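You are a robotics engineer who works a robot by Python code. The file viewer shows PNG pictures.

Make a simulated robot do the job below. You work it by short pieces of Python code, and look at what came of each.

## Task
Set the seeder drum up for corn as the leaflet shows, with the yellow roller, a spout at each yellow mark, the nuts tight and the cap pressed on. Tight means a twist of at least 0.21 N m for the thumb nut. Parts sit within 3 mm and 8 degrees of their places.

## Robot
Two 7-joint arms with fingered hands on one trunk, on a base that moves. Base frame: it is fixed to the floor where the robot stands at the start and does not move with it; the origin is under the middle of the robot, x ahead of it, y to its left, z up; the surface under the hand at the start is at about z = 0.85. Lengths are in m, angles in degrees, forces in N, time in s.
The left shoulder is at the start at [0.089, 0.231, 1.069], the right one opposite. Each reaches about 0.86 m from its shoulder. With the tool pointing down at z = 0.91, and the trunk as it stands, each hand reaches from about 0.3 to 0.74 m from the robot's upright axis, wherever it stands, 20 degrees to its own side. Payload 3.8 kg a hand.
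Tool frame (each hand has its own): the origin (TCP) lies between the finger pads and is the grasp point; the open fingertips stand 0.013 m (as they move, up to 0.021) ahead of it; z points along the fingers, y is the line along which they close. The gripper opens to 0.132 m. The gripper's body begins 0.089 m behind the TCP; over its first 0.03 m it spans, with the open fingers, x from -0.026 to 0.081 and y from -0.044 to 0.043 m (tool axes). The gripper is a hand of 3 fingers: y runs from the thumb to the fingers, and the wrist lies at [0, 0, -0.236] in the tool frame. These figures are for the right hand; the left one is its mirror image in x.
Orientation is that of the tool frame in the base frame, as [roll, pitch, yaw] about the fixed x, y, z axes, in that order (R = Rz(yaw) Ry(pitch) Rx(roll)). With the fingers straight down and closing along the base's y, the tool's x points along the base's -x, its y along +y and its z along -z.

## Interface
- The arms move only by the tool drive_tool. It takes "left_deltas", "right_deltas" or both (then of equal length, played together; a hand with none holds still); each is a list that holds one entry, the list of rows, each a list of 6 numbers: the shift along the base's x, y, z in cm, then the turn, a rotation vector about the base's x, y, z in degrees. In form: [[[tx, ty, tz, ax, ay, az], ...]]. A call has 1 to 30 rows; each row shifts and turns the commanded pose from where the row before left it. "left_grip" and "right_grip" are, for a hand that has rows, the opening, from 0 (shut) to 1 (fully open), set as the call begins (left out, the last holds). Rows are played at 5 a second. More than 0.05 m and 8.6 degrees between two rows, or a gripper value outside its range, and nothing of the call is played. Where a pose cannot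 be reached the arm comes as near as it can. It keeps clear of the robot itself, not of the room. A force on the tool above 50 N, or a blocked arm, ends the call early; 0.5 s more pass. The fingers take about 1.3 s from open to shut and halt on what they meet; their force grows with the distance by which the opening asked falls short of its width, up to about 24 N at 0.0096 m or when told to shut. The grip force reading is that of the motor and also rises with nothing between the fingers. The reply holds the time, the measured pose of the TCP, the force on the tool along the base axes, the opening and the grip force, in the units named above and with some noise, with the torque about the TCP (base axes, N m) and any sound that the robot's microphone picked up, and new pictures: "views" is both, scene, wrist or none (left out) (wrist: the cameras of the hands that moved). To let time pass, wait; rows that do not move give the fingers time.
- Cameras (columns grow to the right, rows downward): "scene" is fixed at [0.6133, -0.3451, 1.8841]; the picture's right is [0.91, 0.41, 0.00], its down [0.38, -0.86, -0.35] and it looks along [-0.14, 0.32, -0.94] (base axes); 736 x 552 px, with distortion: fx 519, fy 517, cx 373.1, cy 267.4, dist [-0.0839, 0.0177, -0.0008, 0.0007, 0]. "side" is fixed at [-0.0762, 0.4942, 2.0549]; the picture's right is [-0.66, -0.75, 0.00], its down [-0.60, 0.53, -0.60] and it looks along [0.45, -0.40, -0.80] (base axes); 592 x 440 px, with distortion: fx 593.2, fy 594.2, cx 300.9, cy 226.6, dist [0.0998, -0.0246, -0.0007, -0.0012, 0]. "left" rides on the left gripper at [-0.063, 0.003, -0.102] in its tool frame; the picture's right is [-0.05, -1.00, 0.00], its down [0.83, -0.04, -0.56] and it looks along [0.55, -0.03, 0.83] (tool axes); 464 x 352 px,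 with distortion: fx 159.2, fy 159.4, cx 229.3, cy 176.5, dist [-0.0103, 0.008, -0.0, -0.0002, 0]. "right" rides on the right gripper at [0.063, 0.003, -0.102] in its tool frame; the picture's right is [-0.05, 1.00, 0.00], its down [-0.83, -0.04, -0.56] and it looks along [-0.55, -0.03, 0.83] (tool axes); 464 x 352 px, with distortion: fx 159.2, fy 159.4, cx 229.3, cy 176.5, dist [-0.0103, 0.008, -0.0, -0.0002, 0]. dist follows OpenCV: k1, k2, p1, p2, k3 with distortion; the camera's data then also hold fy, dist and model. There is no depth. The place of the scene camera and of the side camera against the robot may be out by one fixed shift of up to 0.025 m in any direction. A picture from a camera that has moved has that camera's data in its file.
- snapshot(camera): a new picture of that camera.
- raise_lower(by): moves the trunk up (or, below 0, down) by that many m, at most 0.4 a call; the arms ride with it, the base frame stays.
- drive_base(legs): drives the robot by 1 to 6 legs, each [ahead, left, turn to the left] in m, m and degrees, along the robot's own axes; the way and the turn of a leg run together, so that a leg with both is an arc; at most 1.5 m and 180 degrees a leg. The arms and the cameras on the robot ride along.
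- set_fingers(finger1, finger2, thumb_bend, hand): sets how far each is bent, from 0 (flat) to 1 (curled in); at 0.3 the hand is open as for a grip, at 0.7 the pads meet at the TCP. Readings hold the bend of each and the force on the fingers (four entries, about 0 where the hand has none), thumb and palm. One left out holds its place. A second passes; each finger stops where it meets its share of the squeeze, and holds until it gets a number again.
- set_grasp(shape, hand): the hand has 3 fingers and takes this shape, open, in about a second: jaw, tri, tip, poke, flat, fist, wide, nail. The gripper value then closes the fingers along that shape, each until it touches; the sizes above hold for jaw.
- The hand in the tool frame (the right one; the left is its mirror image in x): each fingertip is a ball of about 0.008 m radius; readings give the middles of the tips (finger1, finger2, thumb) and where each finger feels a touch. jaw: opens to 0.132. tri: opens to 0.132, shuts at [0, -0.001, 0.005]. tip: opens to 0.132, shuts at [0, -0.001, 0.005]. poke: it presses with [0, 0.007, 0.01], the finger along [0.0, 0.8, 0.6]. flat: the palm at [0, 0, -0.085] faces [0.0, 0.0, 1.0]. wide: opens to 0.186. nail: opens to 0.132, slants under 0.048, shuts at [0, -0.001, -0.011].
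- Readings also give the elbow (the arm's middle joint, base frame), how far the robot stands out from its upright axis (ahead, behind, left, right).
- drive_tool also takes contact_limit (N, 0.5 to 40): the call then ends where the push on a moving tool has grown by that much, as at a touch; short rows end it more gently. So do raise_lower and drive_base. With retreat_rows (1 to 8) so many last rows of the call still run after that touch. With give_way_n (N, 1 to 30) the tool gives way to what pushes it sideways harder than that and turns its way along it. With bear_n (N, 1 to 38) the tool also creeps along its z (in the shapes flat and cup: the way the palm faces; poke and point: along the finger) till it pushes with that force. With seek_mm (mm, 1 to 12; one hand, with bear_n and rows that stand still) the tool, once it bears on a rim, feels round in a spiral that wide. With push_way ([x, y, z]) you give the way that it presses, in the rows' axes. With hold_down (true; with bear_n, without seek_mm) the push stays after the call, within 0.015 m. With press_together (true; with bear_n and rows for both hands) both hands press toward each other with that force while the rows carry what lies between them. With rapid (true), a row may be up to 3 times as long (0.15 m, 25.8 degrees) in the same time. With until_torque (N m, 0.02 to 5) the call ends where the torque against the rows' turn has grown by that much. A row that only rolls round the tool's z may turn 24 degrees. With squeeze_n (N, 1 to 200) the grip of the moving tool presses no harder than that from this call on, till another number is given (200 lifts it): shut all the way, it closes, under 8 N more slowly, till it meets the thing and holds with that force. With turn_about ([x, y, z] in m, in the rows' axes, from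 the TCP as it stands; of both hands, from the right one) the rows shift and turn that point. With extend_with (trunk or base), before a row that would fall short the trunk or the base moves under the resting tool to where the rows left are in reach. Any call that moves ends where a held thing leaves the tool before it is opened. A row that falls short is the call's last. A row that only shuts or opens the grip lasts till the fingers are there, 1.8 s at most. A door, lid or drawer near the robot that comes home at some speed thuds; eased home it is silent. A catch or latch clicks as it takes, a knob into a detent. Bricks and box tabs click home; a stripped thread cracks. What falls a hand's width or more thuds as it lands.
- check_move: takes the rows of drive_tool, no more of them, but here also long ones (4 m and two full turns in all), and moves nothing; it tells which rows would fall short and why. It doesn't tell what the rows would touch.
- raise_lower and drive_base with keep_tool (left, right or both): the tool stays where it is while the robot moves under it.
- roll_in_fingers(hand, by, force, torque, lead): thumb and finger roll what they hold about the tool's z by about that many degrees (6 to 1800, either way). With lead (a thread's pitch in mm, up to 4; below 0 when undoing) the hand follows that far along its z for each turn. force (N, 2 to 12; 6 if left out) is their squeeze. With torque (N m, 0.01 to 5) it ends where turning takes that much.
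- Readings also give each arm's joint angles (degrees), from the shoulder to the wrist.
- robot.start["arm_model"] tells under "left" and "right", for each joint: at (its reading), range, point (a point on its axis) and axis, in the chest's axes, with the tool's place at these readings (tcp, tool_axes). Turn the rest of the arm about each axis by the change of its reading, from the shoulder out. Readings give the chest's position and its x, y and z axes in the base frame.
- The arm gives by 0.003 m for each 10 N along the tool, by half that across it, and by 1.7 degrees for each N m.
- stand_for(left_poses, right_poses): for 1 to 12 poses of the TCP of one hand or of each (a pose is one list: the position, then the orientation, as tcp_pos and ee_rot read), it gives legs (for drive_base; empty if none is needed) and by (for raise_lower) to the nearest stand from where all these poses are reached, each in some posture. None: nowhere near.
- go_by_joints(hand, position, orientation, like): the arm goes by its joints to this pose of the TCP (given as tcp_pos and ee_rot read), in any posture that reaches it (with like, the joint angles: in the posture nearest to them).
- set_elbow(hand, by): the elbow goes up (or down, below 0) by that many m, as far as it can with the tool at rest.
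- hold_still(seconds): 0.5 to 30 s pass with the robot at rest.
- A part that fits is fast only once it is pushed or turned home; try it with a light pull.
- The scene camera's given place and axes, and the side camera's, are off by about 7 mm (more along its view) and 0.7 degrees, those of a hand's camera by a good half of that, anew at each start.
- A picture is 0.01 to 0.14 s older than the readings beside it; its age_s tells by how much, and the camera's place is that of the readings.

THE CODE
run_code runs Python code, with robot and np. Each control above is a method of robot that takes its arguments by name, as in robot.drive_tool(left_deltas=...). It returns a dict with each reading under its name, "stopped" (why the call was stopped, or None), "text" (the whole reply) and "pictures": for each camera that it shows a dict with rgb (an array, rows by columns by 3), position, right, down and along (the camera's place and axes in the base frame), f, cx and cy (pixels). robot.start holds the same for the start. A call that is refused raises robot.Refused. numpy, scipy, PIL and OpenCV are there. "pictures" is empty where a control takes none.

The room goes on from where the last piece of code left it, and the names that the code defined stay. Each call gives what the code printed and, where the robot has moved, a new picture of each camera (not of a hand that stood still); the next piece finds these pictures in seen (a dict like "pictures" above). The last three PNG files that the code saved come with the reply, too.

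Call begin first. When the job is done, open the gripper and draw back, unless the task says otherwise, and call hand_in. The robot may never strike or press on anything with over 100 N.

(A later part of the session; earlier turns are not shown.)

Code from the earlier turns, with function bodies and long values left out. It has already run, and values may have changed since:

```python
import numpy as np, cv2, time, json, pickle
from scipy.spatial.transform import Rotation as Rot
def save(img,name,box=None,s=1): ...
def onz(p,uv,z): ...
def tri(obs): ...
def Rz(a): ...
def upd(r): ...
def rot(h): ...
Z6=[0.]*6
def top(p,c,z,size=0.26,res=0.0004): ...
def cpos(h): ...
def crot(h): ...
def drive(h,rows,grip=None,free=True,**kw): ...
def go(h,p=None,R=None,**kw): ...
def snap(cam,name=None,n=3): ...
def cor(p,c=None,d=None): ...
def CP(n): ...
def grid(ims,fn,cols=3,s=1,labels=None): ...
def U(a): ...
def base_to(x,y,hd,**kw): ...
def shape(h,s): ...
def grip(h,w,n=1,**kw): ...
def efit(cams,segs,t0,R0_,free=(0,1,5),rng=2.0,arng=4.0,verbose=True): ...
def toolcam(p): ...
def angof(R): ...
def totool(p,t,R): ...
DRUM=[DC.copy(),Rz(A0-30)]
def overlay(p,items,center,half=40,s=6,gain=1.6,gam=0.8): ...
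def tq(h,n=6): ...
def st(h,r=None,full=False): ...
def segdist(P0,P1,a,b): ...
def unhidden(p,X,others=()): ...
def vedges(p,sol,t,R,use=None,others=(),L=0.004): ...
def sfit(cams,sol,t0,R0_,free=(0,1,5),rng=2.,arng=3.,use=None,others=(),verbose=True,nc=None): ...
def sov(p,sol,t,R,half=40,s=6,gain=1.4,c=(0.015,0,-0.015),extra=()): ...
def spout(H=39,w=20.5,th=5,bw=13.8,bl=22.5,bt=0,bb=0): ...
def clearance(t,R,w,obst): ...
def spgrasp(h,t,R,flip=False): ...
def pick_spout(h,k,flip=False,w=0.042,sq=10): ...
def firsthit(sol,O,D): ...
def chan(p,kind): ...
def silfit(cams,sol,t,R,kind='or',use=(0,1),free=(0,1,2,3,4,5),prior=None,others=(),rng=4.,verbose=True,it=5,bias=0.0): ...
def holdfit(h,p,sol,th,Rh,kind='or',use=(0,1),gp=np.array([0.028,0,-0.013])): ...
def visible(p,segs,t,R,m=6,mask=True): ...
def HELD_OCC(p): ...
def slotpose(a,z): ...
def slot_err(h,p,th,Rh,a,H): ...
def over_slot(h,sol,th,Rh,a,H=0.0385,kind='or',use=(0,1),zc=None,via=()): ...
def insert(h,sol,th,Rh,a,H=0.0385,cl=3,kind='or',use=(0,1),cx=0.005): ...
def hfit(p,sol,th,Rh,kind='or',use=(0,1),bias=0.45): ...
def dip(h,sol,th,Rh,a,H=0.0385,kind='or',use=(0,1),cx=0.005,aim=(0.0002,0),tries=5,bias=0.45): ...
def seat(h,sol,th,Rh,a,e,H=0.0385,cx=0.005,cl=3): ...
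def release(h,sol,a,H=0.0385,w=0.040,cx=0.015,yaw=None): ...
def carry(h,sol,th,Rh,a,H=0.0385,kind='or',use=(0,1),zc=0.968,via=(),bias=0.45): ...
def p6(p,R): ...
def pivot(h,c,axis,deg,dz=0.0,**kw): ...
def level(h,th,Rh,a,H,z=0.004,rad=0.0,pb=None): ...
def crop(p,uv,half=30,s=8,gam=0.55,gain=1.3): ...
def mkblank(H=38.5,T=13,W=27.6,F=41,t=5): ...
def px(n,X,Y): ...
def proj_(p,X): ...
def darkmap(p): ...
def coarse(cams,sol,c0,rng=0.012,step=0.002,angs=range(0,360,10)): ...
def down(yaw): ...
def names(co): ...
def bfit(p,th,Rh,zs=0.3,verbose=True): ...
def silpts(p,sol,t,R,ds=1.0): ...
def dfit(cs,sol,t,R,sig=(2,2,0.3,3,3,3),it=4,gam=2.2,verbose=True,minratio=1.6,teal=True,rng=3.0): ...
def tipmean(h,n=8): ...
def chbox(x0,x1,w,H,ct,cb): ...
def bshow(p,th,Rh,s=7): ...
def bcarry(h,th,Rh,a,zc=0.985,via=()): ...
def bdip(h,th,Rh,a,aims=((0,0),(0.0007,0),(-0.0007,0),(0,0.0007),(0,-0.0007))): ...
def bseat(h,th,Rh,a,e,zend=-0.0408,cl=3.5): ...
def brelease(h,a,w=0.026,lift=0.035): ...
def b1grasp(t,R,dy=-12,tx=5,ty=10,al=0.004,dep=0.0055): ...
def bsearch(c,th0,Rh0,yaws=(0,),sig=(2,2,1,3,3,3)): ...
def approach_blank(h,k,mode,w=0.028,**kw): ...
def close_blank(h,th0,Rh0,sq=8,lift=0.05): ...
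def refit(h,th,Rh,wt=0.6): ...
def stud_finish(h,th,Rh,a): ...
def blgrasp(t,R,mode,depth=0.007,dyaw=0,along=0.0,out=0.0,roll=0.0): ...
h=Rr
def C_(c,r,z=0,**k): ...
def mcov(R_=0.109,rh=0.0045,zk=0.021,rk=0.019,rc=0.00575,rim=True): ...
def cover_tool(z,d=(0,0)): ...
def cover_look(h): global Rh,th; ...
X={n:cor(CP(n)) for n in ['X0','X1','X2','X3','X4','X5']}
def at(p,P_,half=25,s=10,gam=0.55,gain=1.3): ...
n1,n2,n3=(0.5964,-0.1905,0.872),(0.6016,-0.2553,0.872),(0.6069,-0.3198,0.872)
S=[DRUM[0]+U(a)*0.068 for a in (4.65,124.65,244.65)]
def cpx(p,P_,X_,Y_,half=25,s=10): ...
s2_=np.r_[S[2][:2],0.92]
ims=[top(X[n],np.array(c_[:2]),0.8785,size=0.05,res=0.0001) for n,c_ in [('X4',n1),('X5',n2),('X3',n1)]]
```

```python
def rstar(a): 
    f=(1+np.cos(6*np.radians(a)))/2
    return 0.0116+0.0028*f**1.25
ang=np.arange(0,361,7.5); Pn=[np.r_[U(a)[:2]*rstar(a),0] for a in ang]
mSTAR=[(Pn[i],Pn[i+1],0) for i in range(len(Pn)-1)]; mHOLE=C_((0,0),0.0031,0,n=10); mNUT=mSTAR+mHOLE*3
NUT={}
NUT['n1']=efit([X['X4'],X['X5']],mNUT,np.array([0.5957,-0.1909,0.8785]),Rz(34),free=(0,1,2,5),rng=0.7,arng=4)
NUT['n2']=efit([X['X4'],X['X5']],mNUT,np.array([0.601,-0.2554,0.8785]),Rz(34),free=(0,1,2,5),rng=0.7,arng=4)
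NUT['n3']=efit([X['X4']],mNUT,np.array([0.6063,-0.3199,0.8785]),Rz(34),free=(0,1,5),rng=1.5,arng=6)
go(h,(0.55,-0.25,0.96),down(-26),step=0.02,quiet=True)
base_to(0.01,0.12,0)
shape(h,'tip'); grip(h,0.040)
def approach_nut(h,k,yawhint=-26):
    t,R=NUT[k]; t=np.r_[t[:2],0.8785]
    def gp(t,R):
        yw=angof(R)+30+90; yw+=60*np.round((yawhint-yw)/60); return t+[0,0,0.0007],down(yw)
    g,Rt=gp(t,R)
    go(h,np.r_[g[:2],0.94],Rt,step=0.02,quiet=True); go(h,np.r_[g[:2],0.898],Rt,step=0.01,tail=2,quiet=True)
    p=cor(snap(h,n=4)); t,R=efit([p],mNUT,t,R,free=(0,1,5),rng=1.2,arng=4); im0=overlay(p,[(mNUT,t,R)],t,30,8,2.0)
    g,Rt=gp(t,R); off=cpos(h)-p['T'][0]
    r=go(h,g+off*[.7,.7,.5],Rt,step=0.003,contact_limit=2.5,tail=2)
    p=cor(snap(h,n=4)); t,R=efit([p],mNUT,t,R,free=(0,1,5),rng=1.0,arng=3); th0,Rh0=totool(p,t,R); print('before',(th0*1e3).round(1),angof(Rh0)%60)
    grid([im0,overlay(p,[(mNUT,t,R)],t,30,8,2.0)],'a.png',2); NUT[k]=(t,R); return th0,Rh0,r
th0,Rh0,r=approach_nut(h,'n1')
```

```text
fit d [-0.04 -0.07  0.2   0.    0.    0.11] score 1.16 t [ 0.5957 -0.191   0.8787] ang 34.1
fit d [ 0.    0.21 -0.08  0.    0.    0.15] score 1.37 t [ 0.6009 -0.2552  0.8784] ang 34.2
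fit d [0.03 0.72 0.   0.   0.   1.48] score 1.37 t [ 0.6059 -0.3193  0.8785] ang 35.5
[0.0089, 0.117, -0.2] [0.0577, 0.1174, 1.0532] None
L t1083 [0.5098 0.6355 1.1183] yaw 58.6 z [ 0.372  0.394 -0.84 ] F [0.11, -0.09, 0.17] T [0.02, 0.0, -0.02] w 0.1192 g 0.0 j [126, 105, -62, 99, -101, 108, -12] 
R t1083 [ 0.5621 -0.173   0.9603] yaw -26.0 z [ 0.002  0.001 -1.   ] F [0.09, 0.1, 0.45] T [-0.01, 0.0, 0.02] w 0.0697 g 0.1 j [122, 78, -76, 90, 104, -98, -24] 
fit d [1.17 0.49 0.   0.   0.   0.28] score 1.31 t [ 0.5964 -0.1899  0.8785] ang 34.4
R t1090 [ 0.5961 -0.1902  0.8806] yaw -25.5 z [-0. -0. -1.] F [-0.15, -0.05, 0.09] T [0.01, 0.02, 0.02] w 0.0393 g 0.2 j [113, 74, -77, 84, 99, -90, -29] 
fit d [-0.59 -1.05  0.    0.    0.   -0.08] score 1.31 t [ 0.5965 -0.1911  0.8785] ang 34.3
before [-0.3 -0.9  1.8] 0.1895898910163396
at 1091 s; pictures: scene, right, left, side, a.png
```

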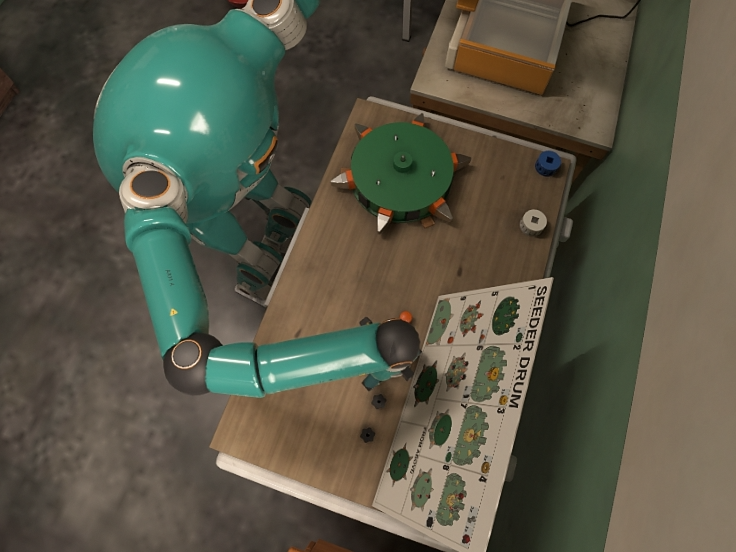

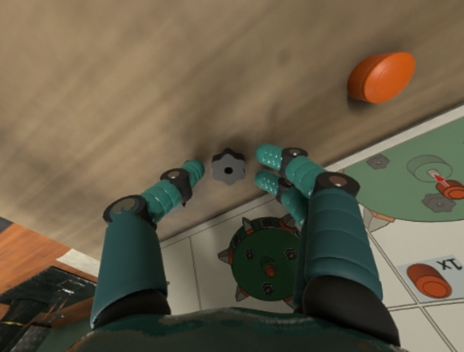

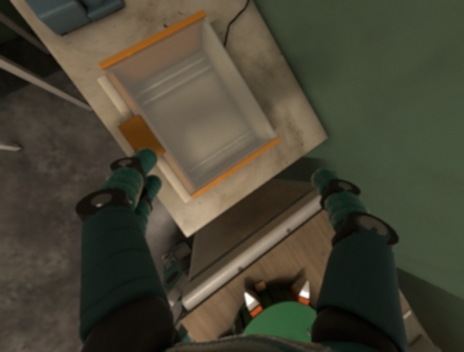

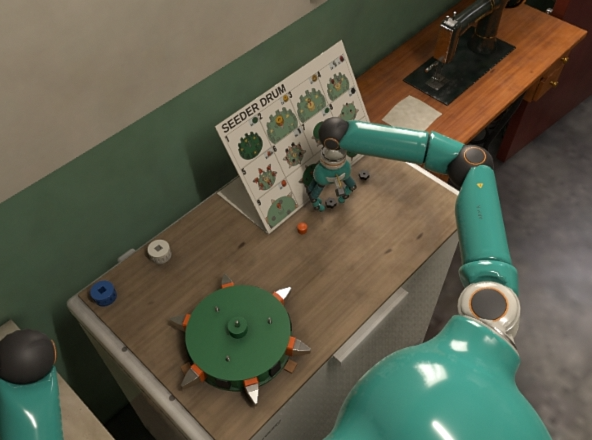

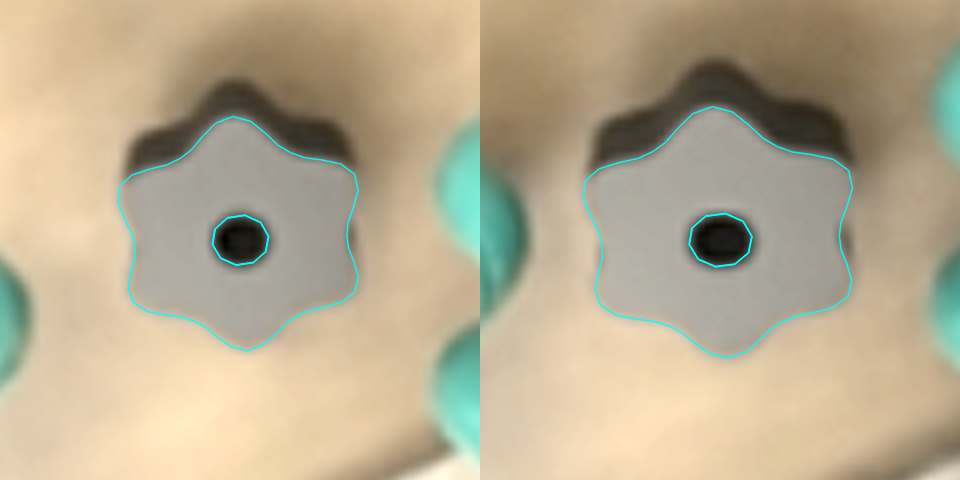

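```python
def nutfit(h,th,Rh,n=5,free=(0,1,2,3,4,5),show=None):
    c=toolcam(snap(h,n=n)); t_,R_=efit([c],mNUT,th,Rh,free=(0,1,5),rng=0.8,arng=4,verbose=False)
    t2,R2=efit([c],mNUT,t_,R_,free=free,rng=0.5,arng=1.5,verbose=False)
    print('nut fixed',(t_*1e3).round(2),round(angof(R_),1),'| free',(t2*1e3).round(2),Rot.from_matrix(R2).as_euler('xyz',degrees=True).round(1))
    im=overlay(c,[(mNUT,t_,R_)],t_,32,8,2.0)
    if show: save(im,show)
    return t_,R_,im
def close_nut(h,th0,Rh0,sq=9):
    if th0[2]>0.0012:
        go(h,cpos(h)+[0,0,0.0006-th0[2]],step=0.002,tail=2,contact_limit=2.5,quiet=True)
        p=cor(snap(h,n=4)); t,R=efit([p],mNUT,*[x_ for x_ in (np.r_[(p['T'][0]+p['T'][1]@th0)[:2],0.8785],Rz(angof(p['T'][1]@Rh0)))],free=(0,1,5),rng=1.0,arng=3,verbose=False); th0,Rh0=totool(p,t,R); print('before',(th0*1e3).round(1))
    grip(h,0.031); grip(h,0,squeeze_n=3); drive(h,[Z6]*2); grip(h,0,squeeze_n=sq); drive(h,[Z6]*2); st(h,full=True)
    th,Rh,i1=nutfit(h,th0,Rh0)
    go(h,cpos(h)+[0,0,0.008],step=0.004,quiet=True); go(h,cpos(h)+[-0.01,0,0.02],step=0.008,tail=3,quiet=True); st(h,full=True)
    th,Rh,i2=nutfit(h,th,Rh); grid([i1,i2],'a.png',2); return th,Rh
th,Rh=close_nut(h,th0,Rh0)
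```

```text
before [ 0.1 -0.9 -0.2]
R t1095 [ 0.5976 -0.1903  0.8778] yaw -25.5 z [-0. -0. -1.] F [-0.41, 0.33, -0.34] T [-0.03, -0.01, 0.02] w 0.021 g 9.2 j [113, 74, -77, 84, 99, -90, -29] 
   el [0.3374, -0.3359, 1.1068] tips [[0.0117, 0.0179, 0.0045], [-0.0119, 0.0187, 0.0045], [-0.0003, -0.0188, 0.0041]] ff [4.3, 4.6, 0.1, 0.0, 8.9, 0.0] bend [0.64, 0.64, 0.64]
   >> right_touch: [[0.0073, 0.0132, 0.0042], [-0.0065, 0.0152, 0.0049], [-0.0007, -0.0129, 0.0035]]
nut fixed [-0.18  2.22 -0.17] 120.8 | free [-0.02  2.23 -0.43] [180.   -0.5 120.9]
R t1097 [ 0.5865 -0.191   0.9074] yaw -25.5 z [-0. -0. -1.] F [0.19, -0.02, 0.27] T [0.03, 0.01, -0.01] w 0.0205 g 9.0 j [116, 76, -77, 86, 101, -93, -29] 
   el [0.3266, -0.3416, 1.1235] tips [[0.0118, 0.0155, 0.0033], [-0.0119, 0.0187, 0.0045], [-0.0003, -0.0182, 0.0041]] ff [2.7, 5.8, 0.0, 0.0, 7.5, 0.0] bend [0.66, 0.63, 0.64]
   >> right_touch: [[0.0094, 0.0145, 0.0034], [-0.008, 0.0146, 0.0048], [-0.0018, -0.0111, 0.0045]]
nut fixed [ 0.03  3.48 -0.17] 114.8 | free [-0.02  3.47 -0.04] [-179.2   -2.   115.2]
at 1097 s; pictures: scene, right, side, a.png
```

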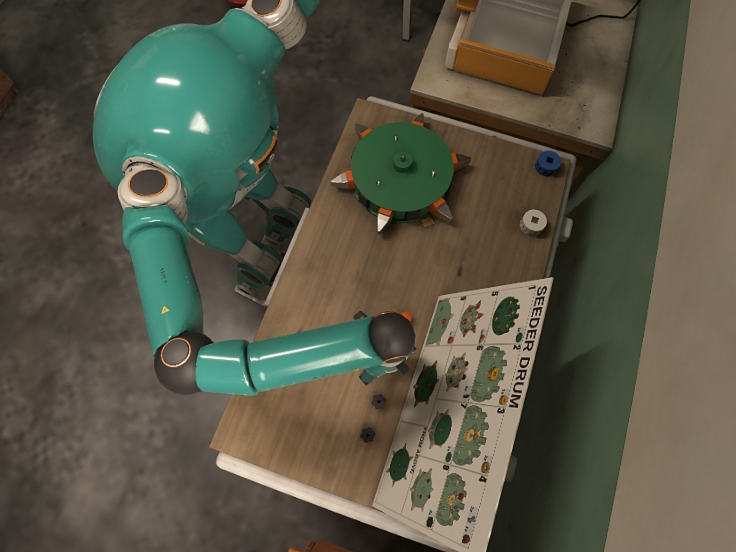

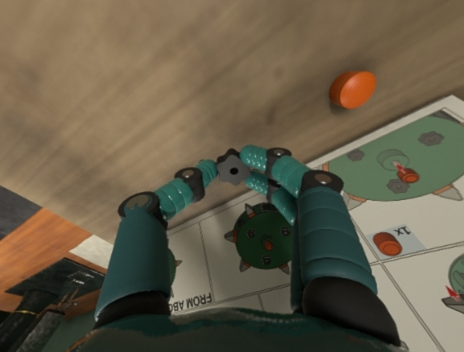

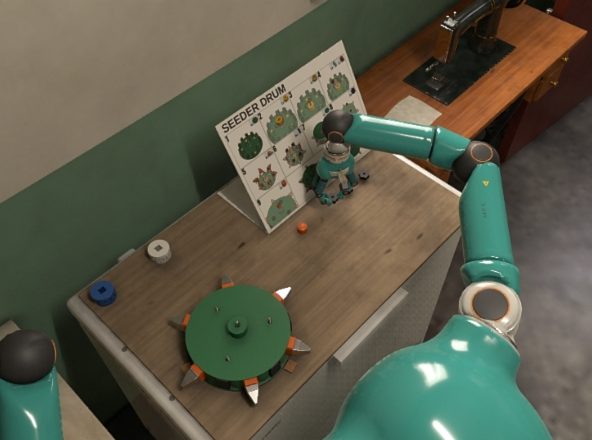

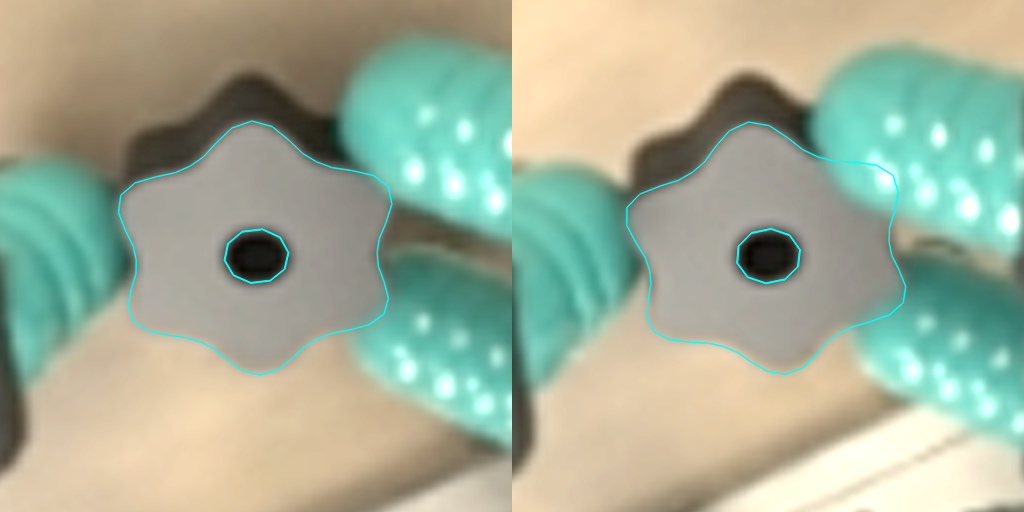

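```python
r=go(h,cpos(h)+[0,0,-0.0275],step=0.005,tail=1,contact_limit=2.0); st(h,full=True)
th,Rh,i1=nutfit(h,th,Rh)
p=cor(snap(h,n=2)); t=p['T'][0]+p['T'][1]@th; R=Rz(angof(p['T'][1]@Rh)); print(t)
grip(h,0.040,2)
p=cor(snap(h,n=4)); t,R=efit([p],mNUT,np.r_[t[:2],0.8785],R,free=(0,1,5),rng=1.5,arng=6); NUT['n1']=(t,R)
grid([i1,overlay(p,[(mNUT,t,R)],t,32,8,2.0)],'a.png',2)
```

```text
R t1099 [ 0.5875 -0.1912  0.8798] yaw -25.5 z [-0. -0. -1.] F [0.1, -1.2, 1.2] T [0.02, -0.02, 0.0] w 0.0206 g 8.8 j [113, 76, -77, 86, 99, -90, -28] 
R t1099 [ 0.5875 -0.1912  0.8798] yaw -25.5 z [-0. -0. -1.] F [0.1, -1.2, 1.2] T [0.02, -0.02, 0.0] w 0.0206 g 8.8 j [113, 76, -77, 86, 99, -90, -28] 
   el [0.3287, -0.3417, 1.1112] tips [[0.0118, 0.0155, 0.0033], [-0.0119, 0.0187, 0.0045], [-0.0003, -0.0182, 0.0041]] ff [2.5, 6.4, 0.1, 0.1, 7.6, 0.0] bend [0.66, 0.63, 0.64]
   >> right_touch: [[0.0086, 0.0139, 0.0038], [-0.0081, 0.0153, 0.005], [-0.0011, -0.0113, 0.0031]]
nut fixed [ 0.2   3.45 -0.17] 115.1 | free [-0.08  3.45  0.3 ] [179.8  -0.9 115.4]
[ 0.5886 -0.1874  0.8794]
fit d [-0.3  -0.75  0.    0.    0.    0.05] score 1.35 t [ 0.5888 -0.1882  0.8785] ang 39.4
at 1101 s; pictures: scene, right, side, a.png
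```

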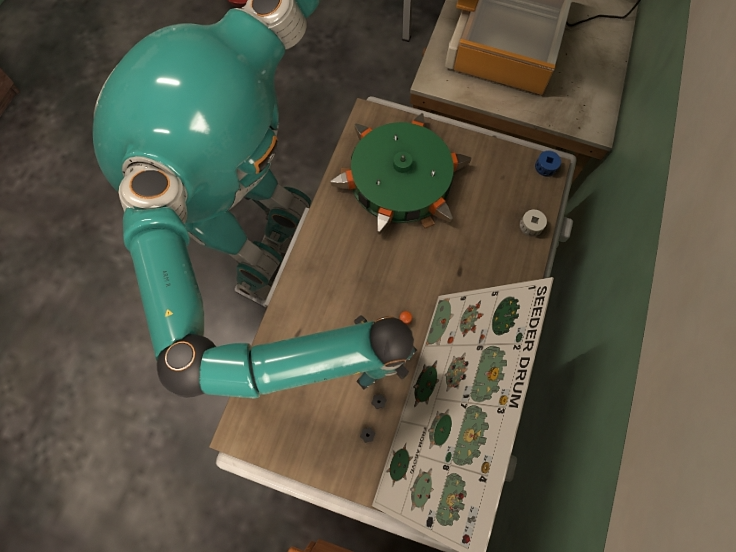

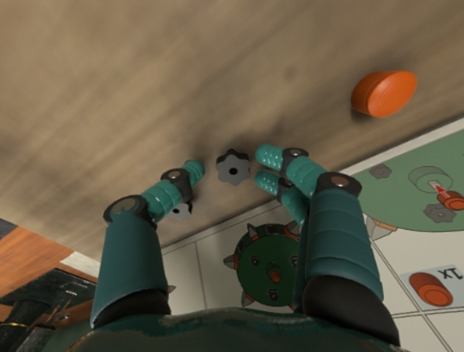

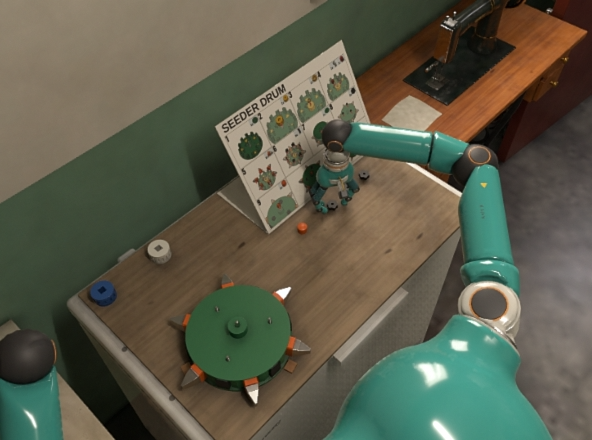

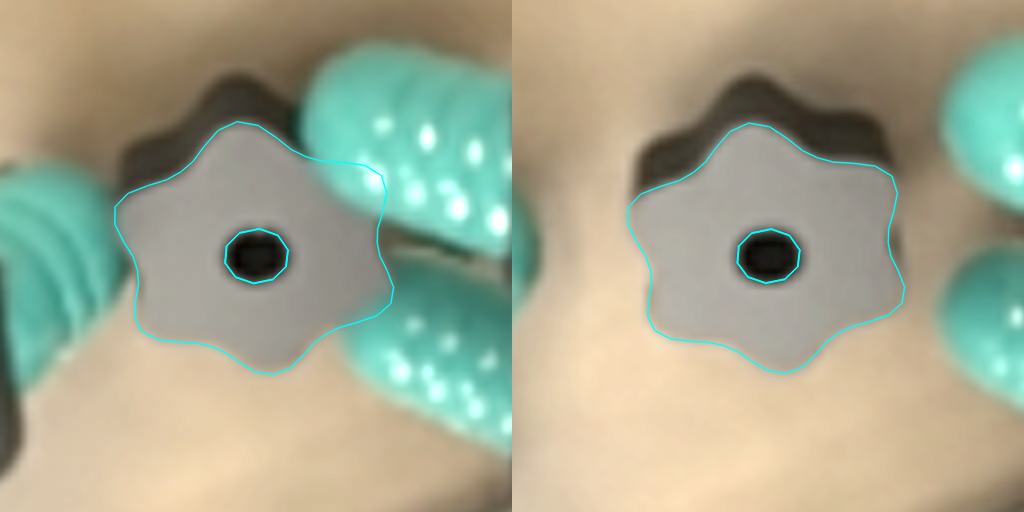

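```python
t,R=NUT['n1']; yw=angof(R)+120; yw+=60*np.round((-26-yw)/60); Rt=down(yw); g=t+[0,0,0.0003]-Rt[:,1]*0.0018
off=cpos(h)-p['T'][0]
go(h,g+off*[.7,.7,.5],Rt,step=0.002,astep=3,tail=2,contact_limit=2.5)
p=cor(snap(h,n=4)); t,R=efit([p],mNUT,t,R,free=(0,1,5),rng=1.0,arng=3); th0,Rh0=totool(p,t,R); print('before',(th0*1e3).round(1))
def close_nut(h,th0,Rh0,sq=5):
    grip(h,0.033); grip(h,0,squeeze_n=3); drive(h,[Z6]*2); grip(h,0,squeeze_n=sq); drive(h,[Z6]*2); st(h,full=True)
    th,Rh,i1=nutfit(h,th0,Rh0)
    go(h,cpos(h)+[0,0,0.008],step=0.004,quiet=True); go(h,cpos(h)+[-0.01,0,0.012],step=0.008,tail=3,quiet=True); st(h,full=True)
    th,Rh,i2=nutfit(h,th,Rh); upd(robot.hold_still(seconds=2)); st(h,full=True); th,Rh,i3=nutfit(h,th,Rh); grid([i1,i2,i3],'a.png',3); return th,Rh
th,Rh=close_nut(h,th0,Rh0)
```

```text
R t1102 [ 0.5889 -0.1893  0.8784] yaw -20.4 z [ 0.002  0.001 -1.   ] F [0.37, -0.2, 0.11] T [0.0, -0.03, -0.05] w 0.0402 g 0.2 j [113, 75, -77, 86, 99, -90, -33] 
fit d [-0.34  0.58  0.    0.    0.    0.12] score 1.32 t [ 0.5882 -0.1879  0.8785] ang 39.5
before [ 0.9  1.7 -0.1]
R t1105 [ 0.589  -0.1893  0.8783] yaw -20.5 z [ 0.001 -0.002 -1.   ] F [0.3, -0.19, 0.03] T [0.0, -0.01, 0.0] w 0.022 g 5.2 j [113, 75, -77, 86, 99, -90, -33] 
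   el [0.3346, -0.3423, 1.1093] tips [[0.0118, 0.0184, 0.006], [-0.0117, 0.0178, 0.0053], [0.0, -0.0207, 0.0042]] ff [2.6, 2.1, 0.1, 0.0, 4.7, 0.0] bend [0.63, 0.64, 0.63]
   >> right_touch: [[0.0082, 0.0137, 0.0049], [-0.0068, 0.0134, 0.0049], [0.0016, -0.0131, 0.0039]]
nut fixed [ 0.78  1.64 -0.14] 120.5 | free [ 1.22  1.65 -0.89] [178.8  -0.6 120.9]
R t1107 [ 0.5783 -0.1903  0.8989] yaw -20.5 z [ 0.001 -0.002 -1.   ] F [-0.07, -0.08, -0.05] T [0.02, 0.0, -0.01] w 0.022 g 5.1 j [114, 77, -76, 88, 100, -92, -32] 
   el [0.3239, -0.3465, 1.1164] tips [[0.0118, 0.0184, 0.006], [-0.0117, 0.0178, 0.0053], [0.0, -0.0207, 0.0042]] ff [2.6, 2.1, 0.1, 0.0, 4.8, 0.0] bend [0.63, 0.64, 0.63]
   >> right_touch: [[0.0076, 0.0142, 0.005], [-0.0072, 0.0127, 0.0051], [0.0011, -0.013, 0.0043]]
nut fixed [ 0.74  1.66 -0.14] 120.6 | free [ 1.7   1.69 -1.76] [179.9  -0.9 121.1]
R t1109 [ 0.5784 -0.1902  0.8987] yaw -20.5 z [ 0.001 -0.002 -1.   ] F [-0.42, -0.02, -0.25] T [-0.02, -0.02, 0.02] w 0.022 g 4.8 j [114, 77, -76, 88, 100, -92, -32] 
   el [0.3239, -0.3465, 1.1164] tips [[0.0118, 0.0184, 0.006], [-0.0117, 0.0178, 0.0053], [0.0, -0.0207, 0.0042]] ff [2.6, 2.1, 0.0, 0.0, 4.8, 0.1] bend [0.63, 0.64, 0.63]
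   >> right_touch: [[0.0076, 0.0138, 0.0048], [-0.0077, 0.013, 0.0046], [0.0009, -0.013, 0.0041]]
nut fixed [ 0.74  1.67 -0.14] 120.5 | free [ 1.67  1.69 -1.72] [179.8  -0.9 121. ]
at 1109 s; pictures: scene, right, side, a.png
```

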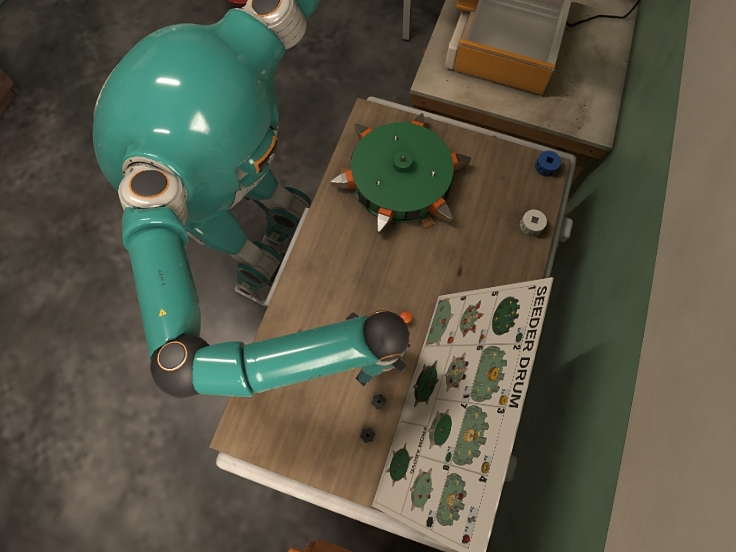

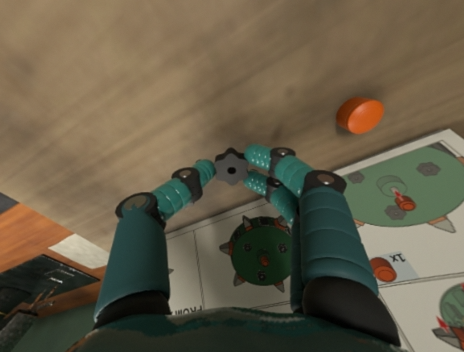

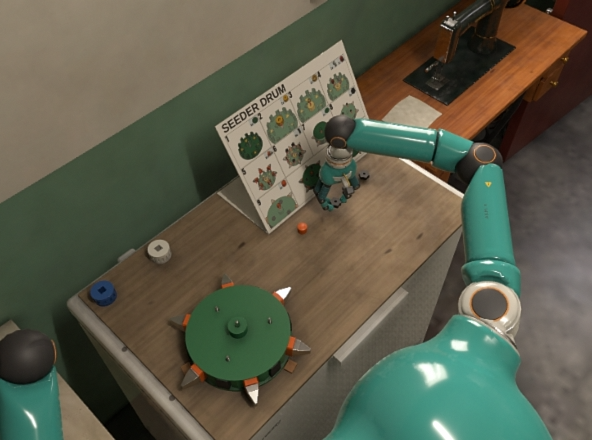

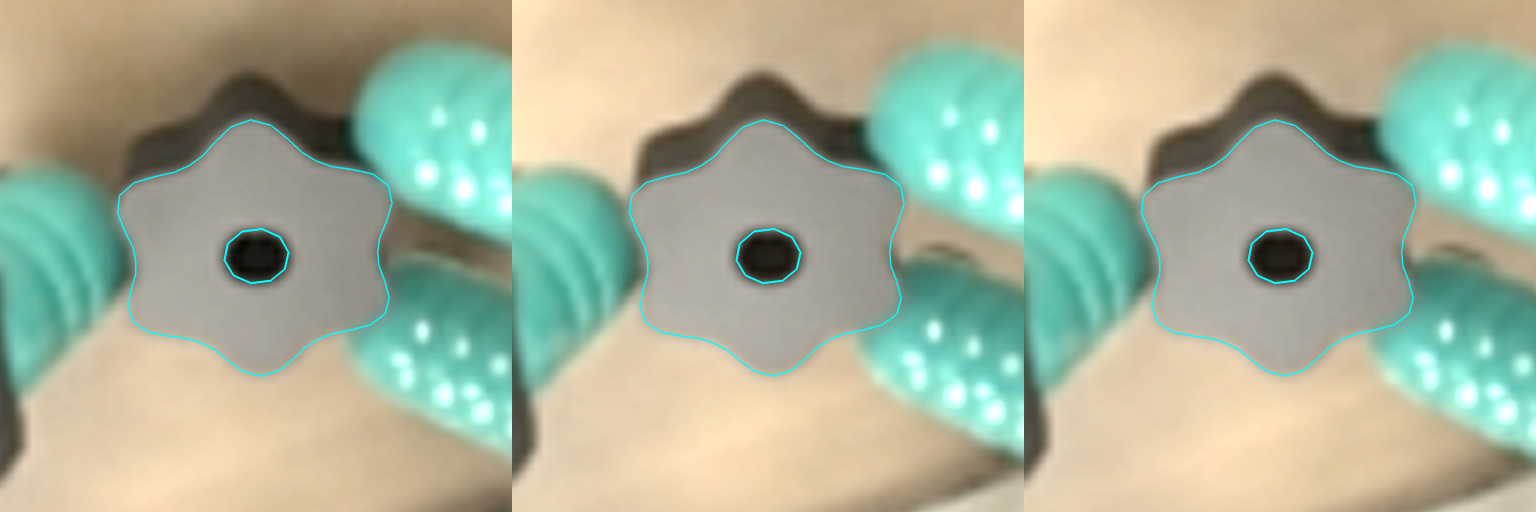

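```python
mCV=C_((0,0),0.109,0,n=72)+C_((0,0),0.020,0.020,n=20)*2
COV=(np.array([0.4530,0.2137,0.915]),Rz(4.65))
def creg(p,verbose=False,free=(0,1,2)):
    p=dict(p); p.pop('d',None); c=cor(p)
    t,R=efit([c],mCV,*COV,free=free,rng=1.2,arng=0.3,verbose=verbose)
    p['d']=np.r_[COV[0]-t,0,0,0]; return cor(p)
XR={n:creg(CP(n),True) for n in ['X0','X1','X2']}
def blob(p,P_,half=5):
    uv=proj_(p,np.array([P_]))[0][0]; u,v=np.int32(np.round(uv)); a=p['rgb'][v-half:v+half+1,u-half:u+half+1].astype(float).min(2)
    w=np.clip(a-(0.45*a.max()+0.55*np.median(a)),0,None); yy,xx=np.mgrid[-half:half+1,-half:half+1]
    return np.array([u+(w*xx).sum()/w.sum(),v+(w*yy).sum()/w.sum()])
for n,i in [('X0',1),('X1',2),('X2',2)]:
    P_=np.r_[S[i][:2],0.9295]; print(n,i,((onz(XR[n],blob(XR[n],P_),0.9295)-P_)*1e3).round(2))
print('shaft',tri([(XR['X1'],cpx(X['X1'],np.r_[DRUM[0][:2],0.94],222,222)),(XR['X0'],cpx(X['X0'],np.r_[DRUM[0][:2],0.94],254,308))]))
ST_=[np.r_[s_[:2],0.9295] for s_ in S]
go(h,np.r_[cpos(h)[:2]+[-0.03,0],0.985],step=0.015,quiet=True)
go(h,(0.46,0.03,0.985),down(60),step=0.02,astep=6,quiet=True)
Rt=down(130); go(h,np.r_[(ST_[2]-Rt@th)[:2],0.985],Rt,step=0.02,astep=6,quiet=True)
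go(h,ST_[2]-Rt@th+[0,0,0.0164+0.012],Rt,step=0.008,tail=3)
th,Rh,i1=nutfit(h,th,Rh)
q=creg(snap(h,n=5),True); T=q['T']; nb=T[0]+T[1]@(th+[0,0,0.0164]); print('err',((nb-ST_[2])*1e3).round(2))
save(overlay(q,[(mNUT,T[0]+T[1]@th,T[1]@Rh),(C_((0,0),0.003,0,n=10)+C_((0,0),0.0045,-0.0145,n=12),ST_[2],np.eye(3)),(mCV,*COV)],ST_[2],70,6,1.5),'a.png')
```

```text
fit d [-0.32  0.69  0.43  0.    0.    0.  ] score 0.78 t [0.4526 0.2144 0.9154] ang 4.7
fit d [ 0.22 -0.29  0.19  0.    0.    0.  ] score 0.51 t [0.4532 0.2134 0.9152] ang 4.7
fit d [ 0.2  -0.36  0.58  0.    0.    0.  ] score 0.50 t [0.4532 0.2134 0.9156] ang 4.7
X0 1 [-0.24 -0.56  0.  ]
X1 2 [-0.1   0.03  0.  ]
X2 2 [-0.23  0.23  0.  ]
shaft (array([0.4527, 0.2133, 0.9502]), [0.019421663822180628, 0.01130888942301937])
R t1119 [0.4252 0.1534 0.9578] yaw 130.1 z [ 0.002 -0.    -1.   ] F [0.03, -0.01, -0.18] T [-0.03, 0.0, 0.01] w 0.0213 g 5.4 j [129, 38, -68, 101, 105, -98, -126] 
nut fixed [ 0.78  1.25 -0.14] 119.3 | free [ 1.22  1.25 -0.88] [-178.4    0.1  119. ]
fit d [-0.59 -0.06  0.1   0.    0.    0.  ] score 0.69 t [0.4524 0.2136 0.9151] ang 4.7
err [ 1.    0.24 11.44]
at 1119 s; pictures: scene, right, side, a.png
```

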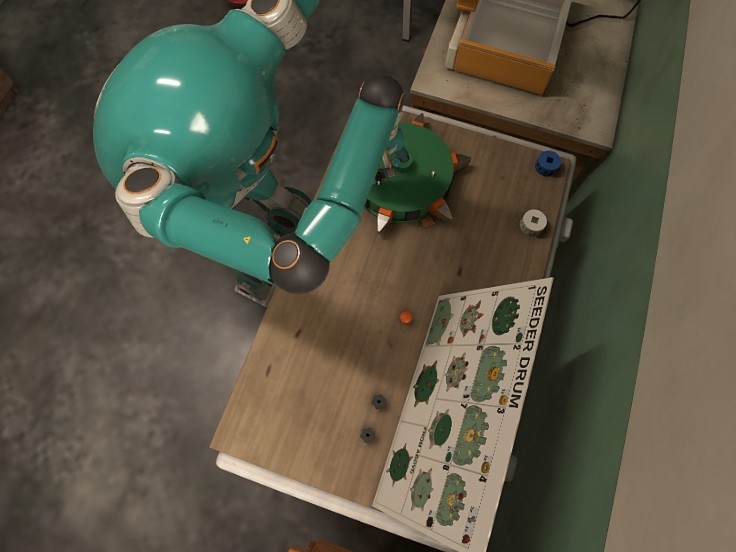

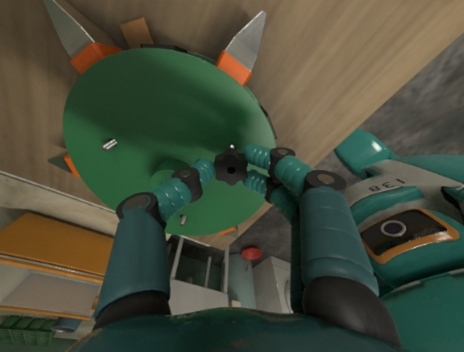

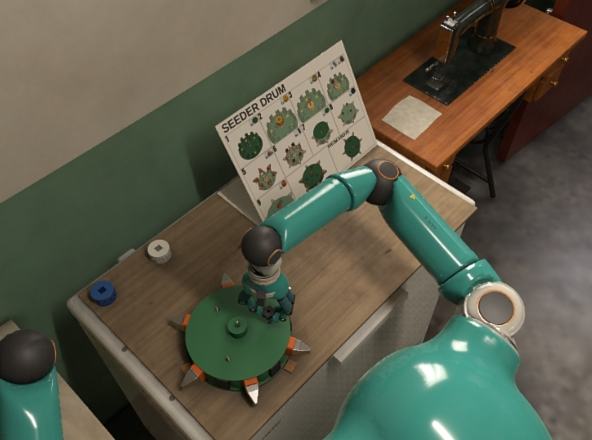

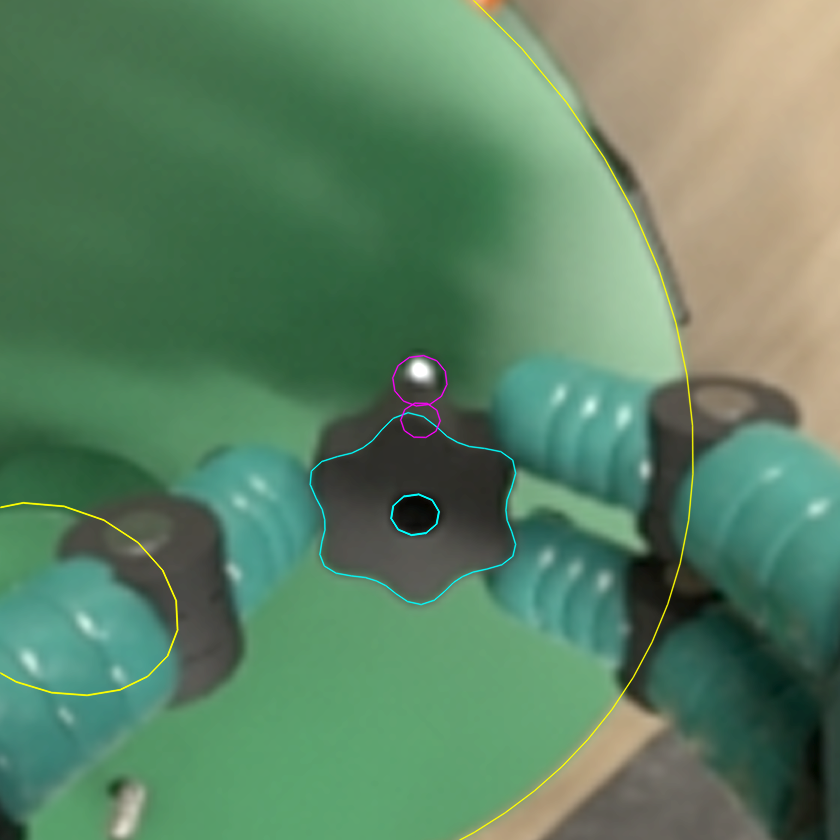

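```python
ST_=[np.r_[s_[:2]+[-0.00018,-0.0001],0.9295] for s_ in S]
def nut_err(h,th,i,verbose=True):
    q=creg(snap(h,n=4)); T=q['T']; nb=T[0]+T[1]@(th+[0,0,0.0164]); e=nb-ST_[i]
    if verbose: print('err',(e*1e3).round(2),'reg',(q['d'][:3]*1e3).round(1),'tilt',T[1][:2,2].round(3))
    return e,q
def nut_align(h,th,i):
    for k in range(6):
        e,q=nut_err(h,th,i)
        if np.abs(e[:2]).max()<0.0004 and e[2]<0.0035: break
        dz=-np.clip(e[2]-0.0022,-0.001,0.005)
        drive(h,[[-e[0]*60,-e[1]*60,dz*100,0,0,0],Z6,Z6],free=False)
    return e
e=nut_align(h,th,2)
r=go(h,cpos(h)+[-e[0]*.3,-e[1]*.3,-e[2]-0.006],step=0.001,contact_limit=2,tail=2); print(r['stopped'])
e,q=nut_err(h,th,2); t2,R2,i1=nutfit(h,th,Rh,show='a.png'); print(tq(h))
```

```text
err [ 1.15  0.31 11.47] reg [ 0.6  0.1 -0.1] tilt [0.004 0.001]
err [ 0.2  -0.06  7.18] reg [0.6 0.1 0.1] tilt [ 0.004 -0.   ]
err [-0.17  0.77  2.31] reg [-0.1  0.5  0.3] tilt [ 0.004 -0.001]
err [ 0.26 -0.03  2.08] reg [0.7 0.1 0.4] tilt [ 0.003 -0.001]
R t1123 [0.4251 0.1528 0.9392] yaw 130.1 z [ 0.002 -0.    -1.   ] F [-0.26, 0.09, -0.37] T [-0.01, 0.02, 0.01] w 0.0214 g 5.3 j [127, 38, -68, 103, 104, -97, -126] 
None
err [ 0.6   0.25 -6.19] reg [ 0.3  0.9 -0.1] tilt [0.003 0.   ]
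nut fixed [ 0.51  1.52 -0.14] 119.6 | free [ 1.49  1.53 -1.74] [-177.    -0.7  119. ]
(array([-0.002, -0.012,  0.002]), array([ 0. ,  0.1, -0.1]))
at 1126 s; pictures: scene, right, side, a.png
```

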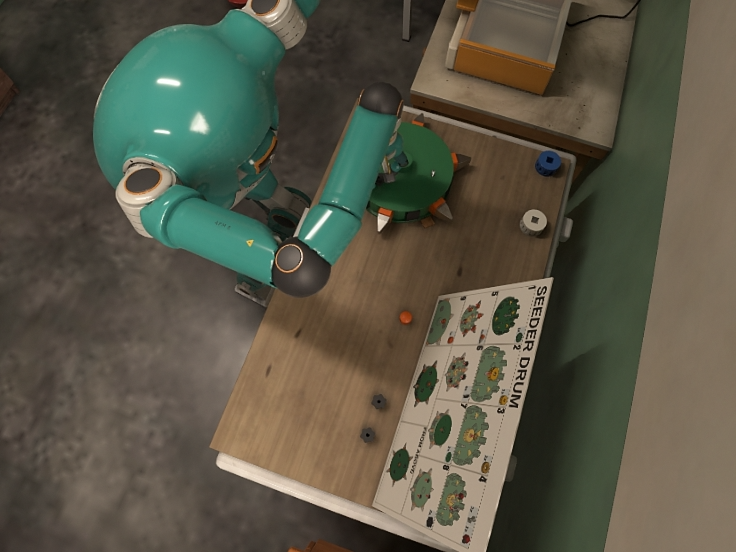

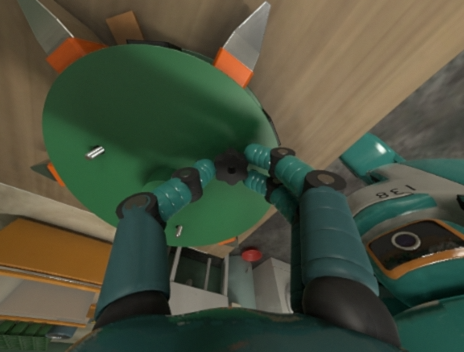

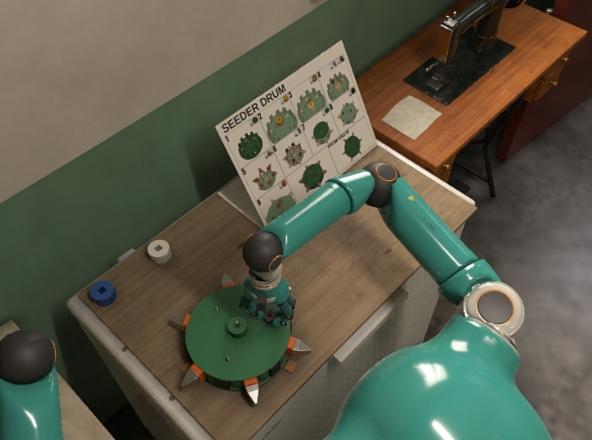

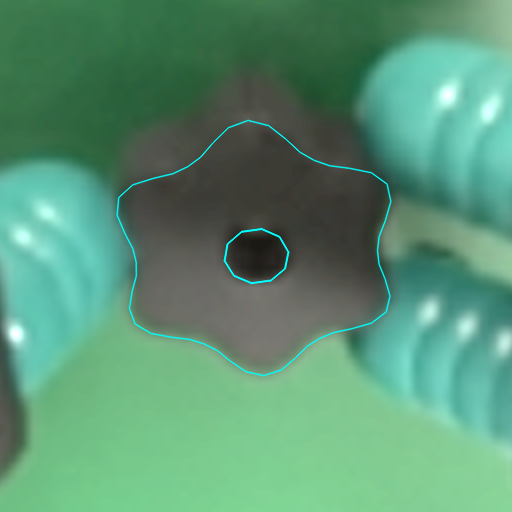

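```python
r=go(h,cpos(h)+[-0.0002,0,-0.007],step=0.001,contact_limit=2,tail=2); print(r['stopped'])
e,q=nut_err(h,th,2); t2,R2,i1=nutfit(h,th,Rh,show='a.png'); print(tq(h)); st(h,full=True)
def sounds(r): return [l for l in r['text'].split('\n') if any(w in l.lower() for w in ('sound','heard','click','crack','thud'))]
print(sounds(r))
```

```text
R t1128 [0.4255 0.153  0.9335] yaw 130.1 z [ 0.001  0.001 -1.   ] F [-1.0, 2.7, -1.0] T [0.03, -0.02, -0.03] w 0.0214 g 5.0 j [127, 38, -69, 103, 103, -96, -126] STOP: stopped in row 8 (right hand): the force on the tool changed by as much as was asked; the commanded pose now l
stopped in row 8 (right hand): the force on the tool changed by as much as was asked; the commanded pose now lies on the row's line, as far along as the tool got
err [  0.6    0.54 -11.81] reg [-0.4  1.4  0.6] tilt [0.003 0.002]
nut fixed [ 0.34  1.49 -0.14] 120.6 | free [ 1.84  1.54 -2.52] [-178.6   -1.4  120.5]
(array([ 0.023,  0.013, -0.01 ]), array([-1.1,  2.5,  0. ]))
R t1131 [0.4255 0.1529 0.9335] yaw 130.1 z [ 0.001  0.001 -1.   ] F [-0.79, 2.78, 0.27] T [-0.01, 0.0, 0.0] w 0.0214 g 4.5 j [127, 38, -69, 103, 103, -96, -126] 
   el [0.418, -0.1424, 1.1301] tips [[0.0123, 0.02, 0.0057], [-0.0115, 0.0175, 0.005], [0.0, -0.0207, 0.0042]] ff [2.3, 3.2, 0.0, 0.1, 5.3, 0.1] bend [0.63, 0.64, 0.63]
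   >> right_touch: [[0.0083, 0.0146, 0.0053], [-0.0068, 0.0131, 0.0046], [0.0008, -0.013, 0.0051]]
[]
at 1131 s; pictures: scene, right, side, a.png
```

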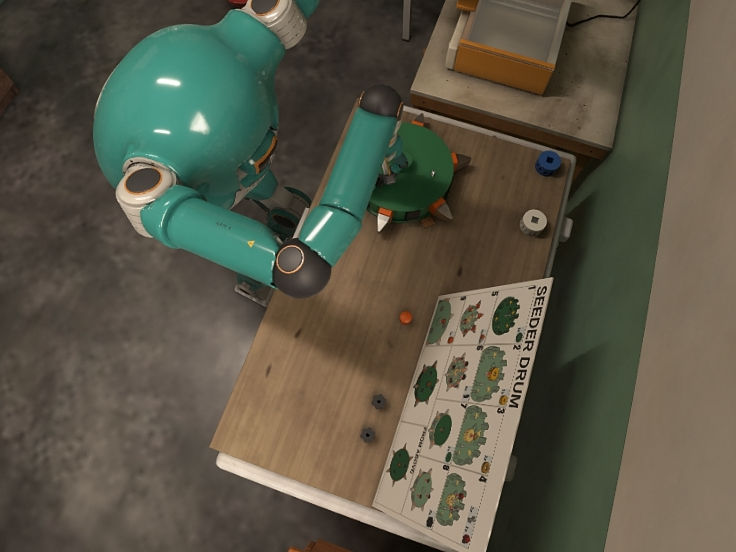

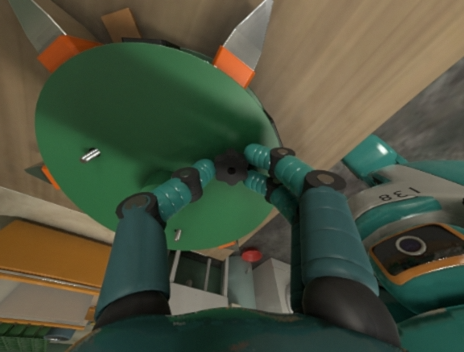

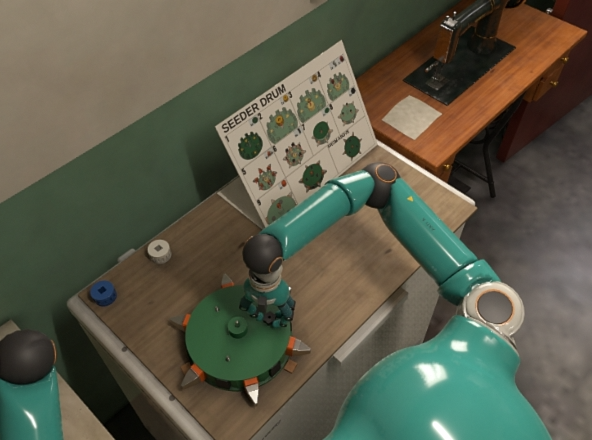

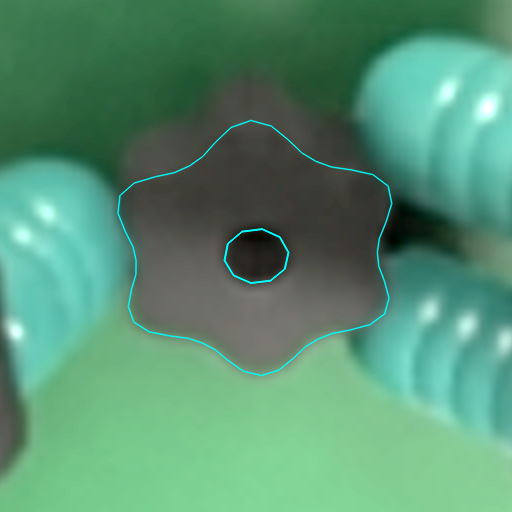

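```python
def relieve(h,n=3,tol=0.9):
    for k in range(n):
        F=np.array(upd(robot.hold_still(seconds=0.6))[h+'_mean force'])
        if np.hypot(*F[:2])<tol: break
        d=F[:2]*0.00016; drive(h,[[d[0]*100,d[1]*100,0,0,0,0],Z6],free=False)
    return F
print(relieve(h))
for k in range(4):
    r=drive(h,[[0,0,-0.07,0,0,0],Z6,Z6],free=False); F=np.array(upd(robot.hold_still(seconds=0.6))[h+'_mean force']); e,q=nut_err(h,th,2,False); print(cpos(h)[2].round(4),F,(e*1e3).round(1),sounds(r))
    if F[2]>1.3: break
t2,R2,i1=nutfit(h,th,Rh,show='a.png')
```

```text
[-0.06  0.63  0.41]
0.9328 [-0.75  2.24  2.21] [  0.6   0.5 -12.1] []
nut fixed [ 0.14  1.48 -0.14] 120.0 | free [ 1.64  1.52 -2.54] [-177.9   -1.2  119.8]
at 1134 s; pictures: scene, side, a.png
```

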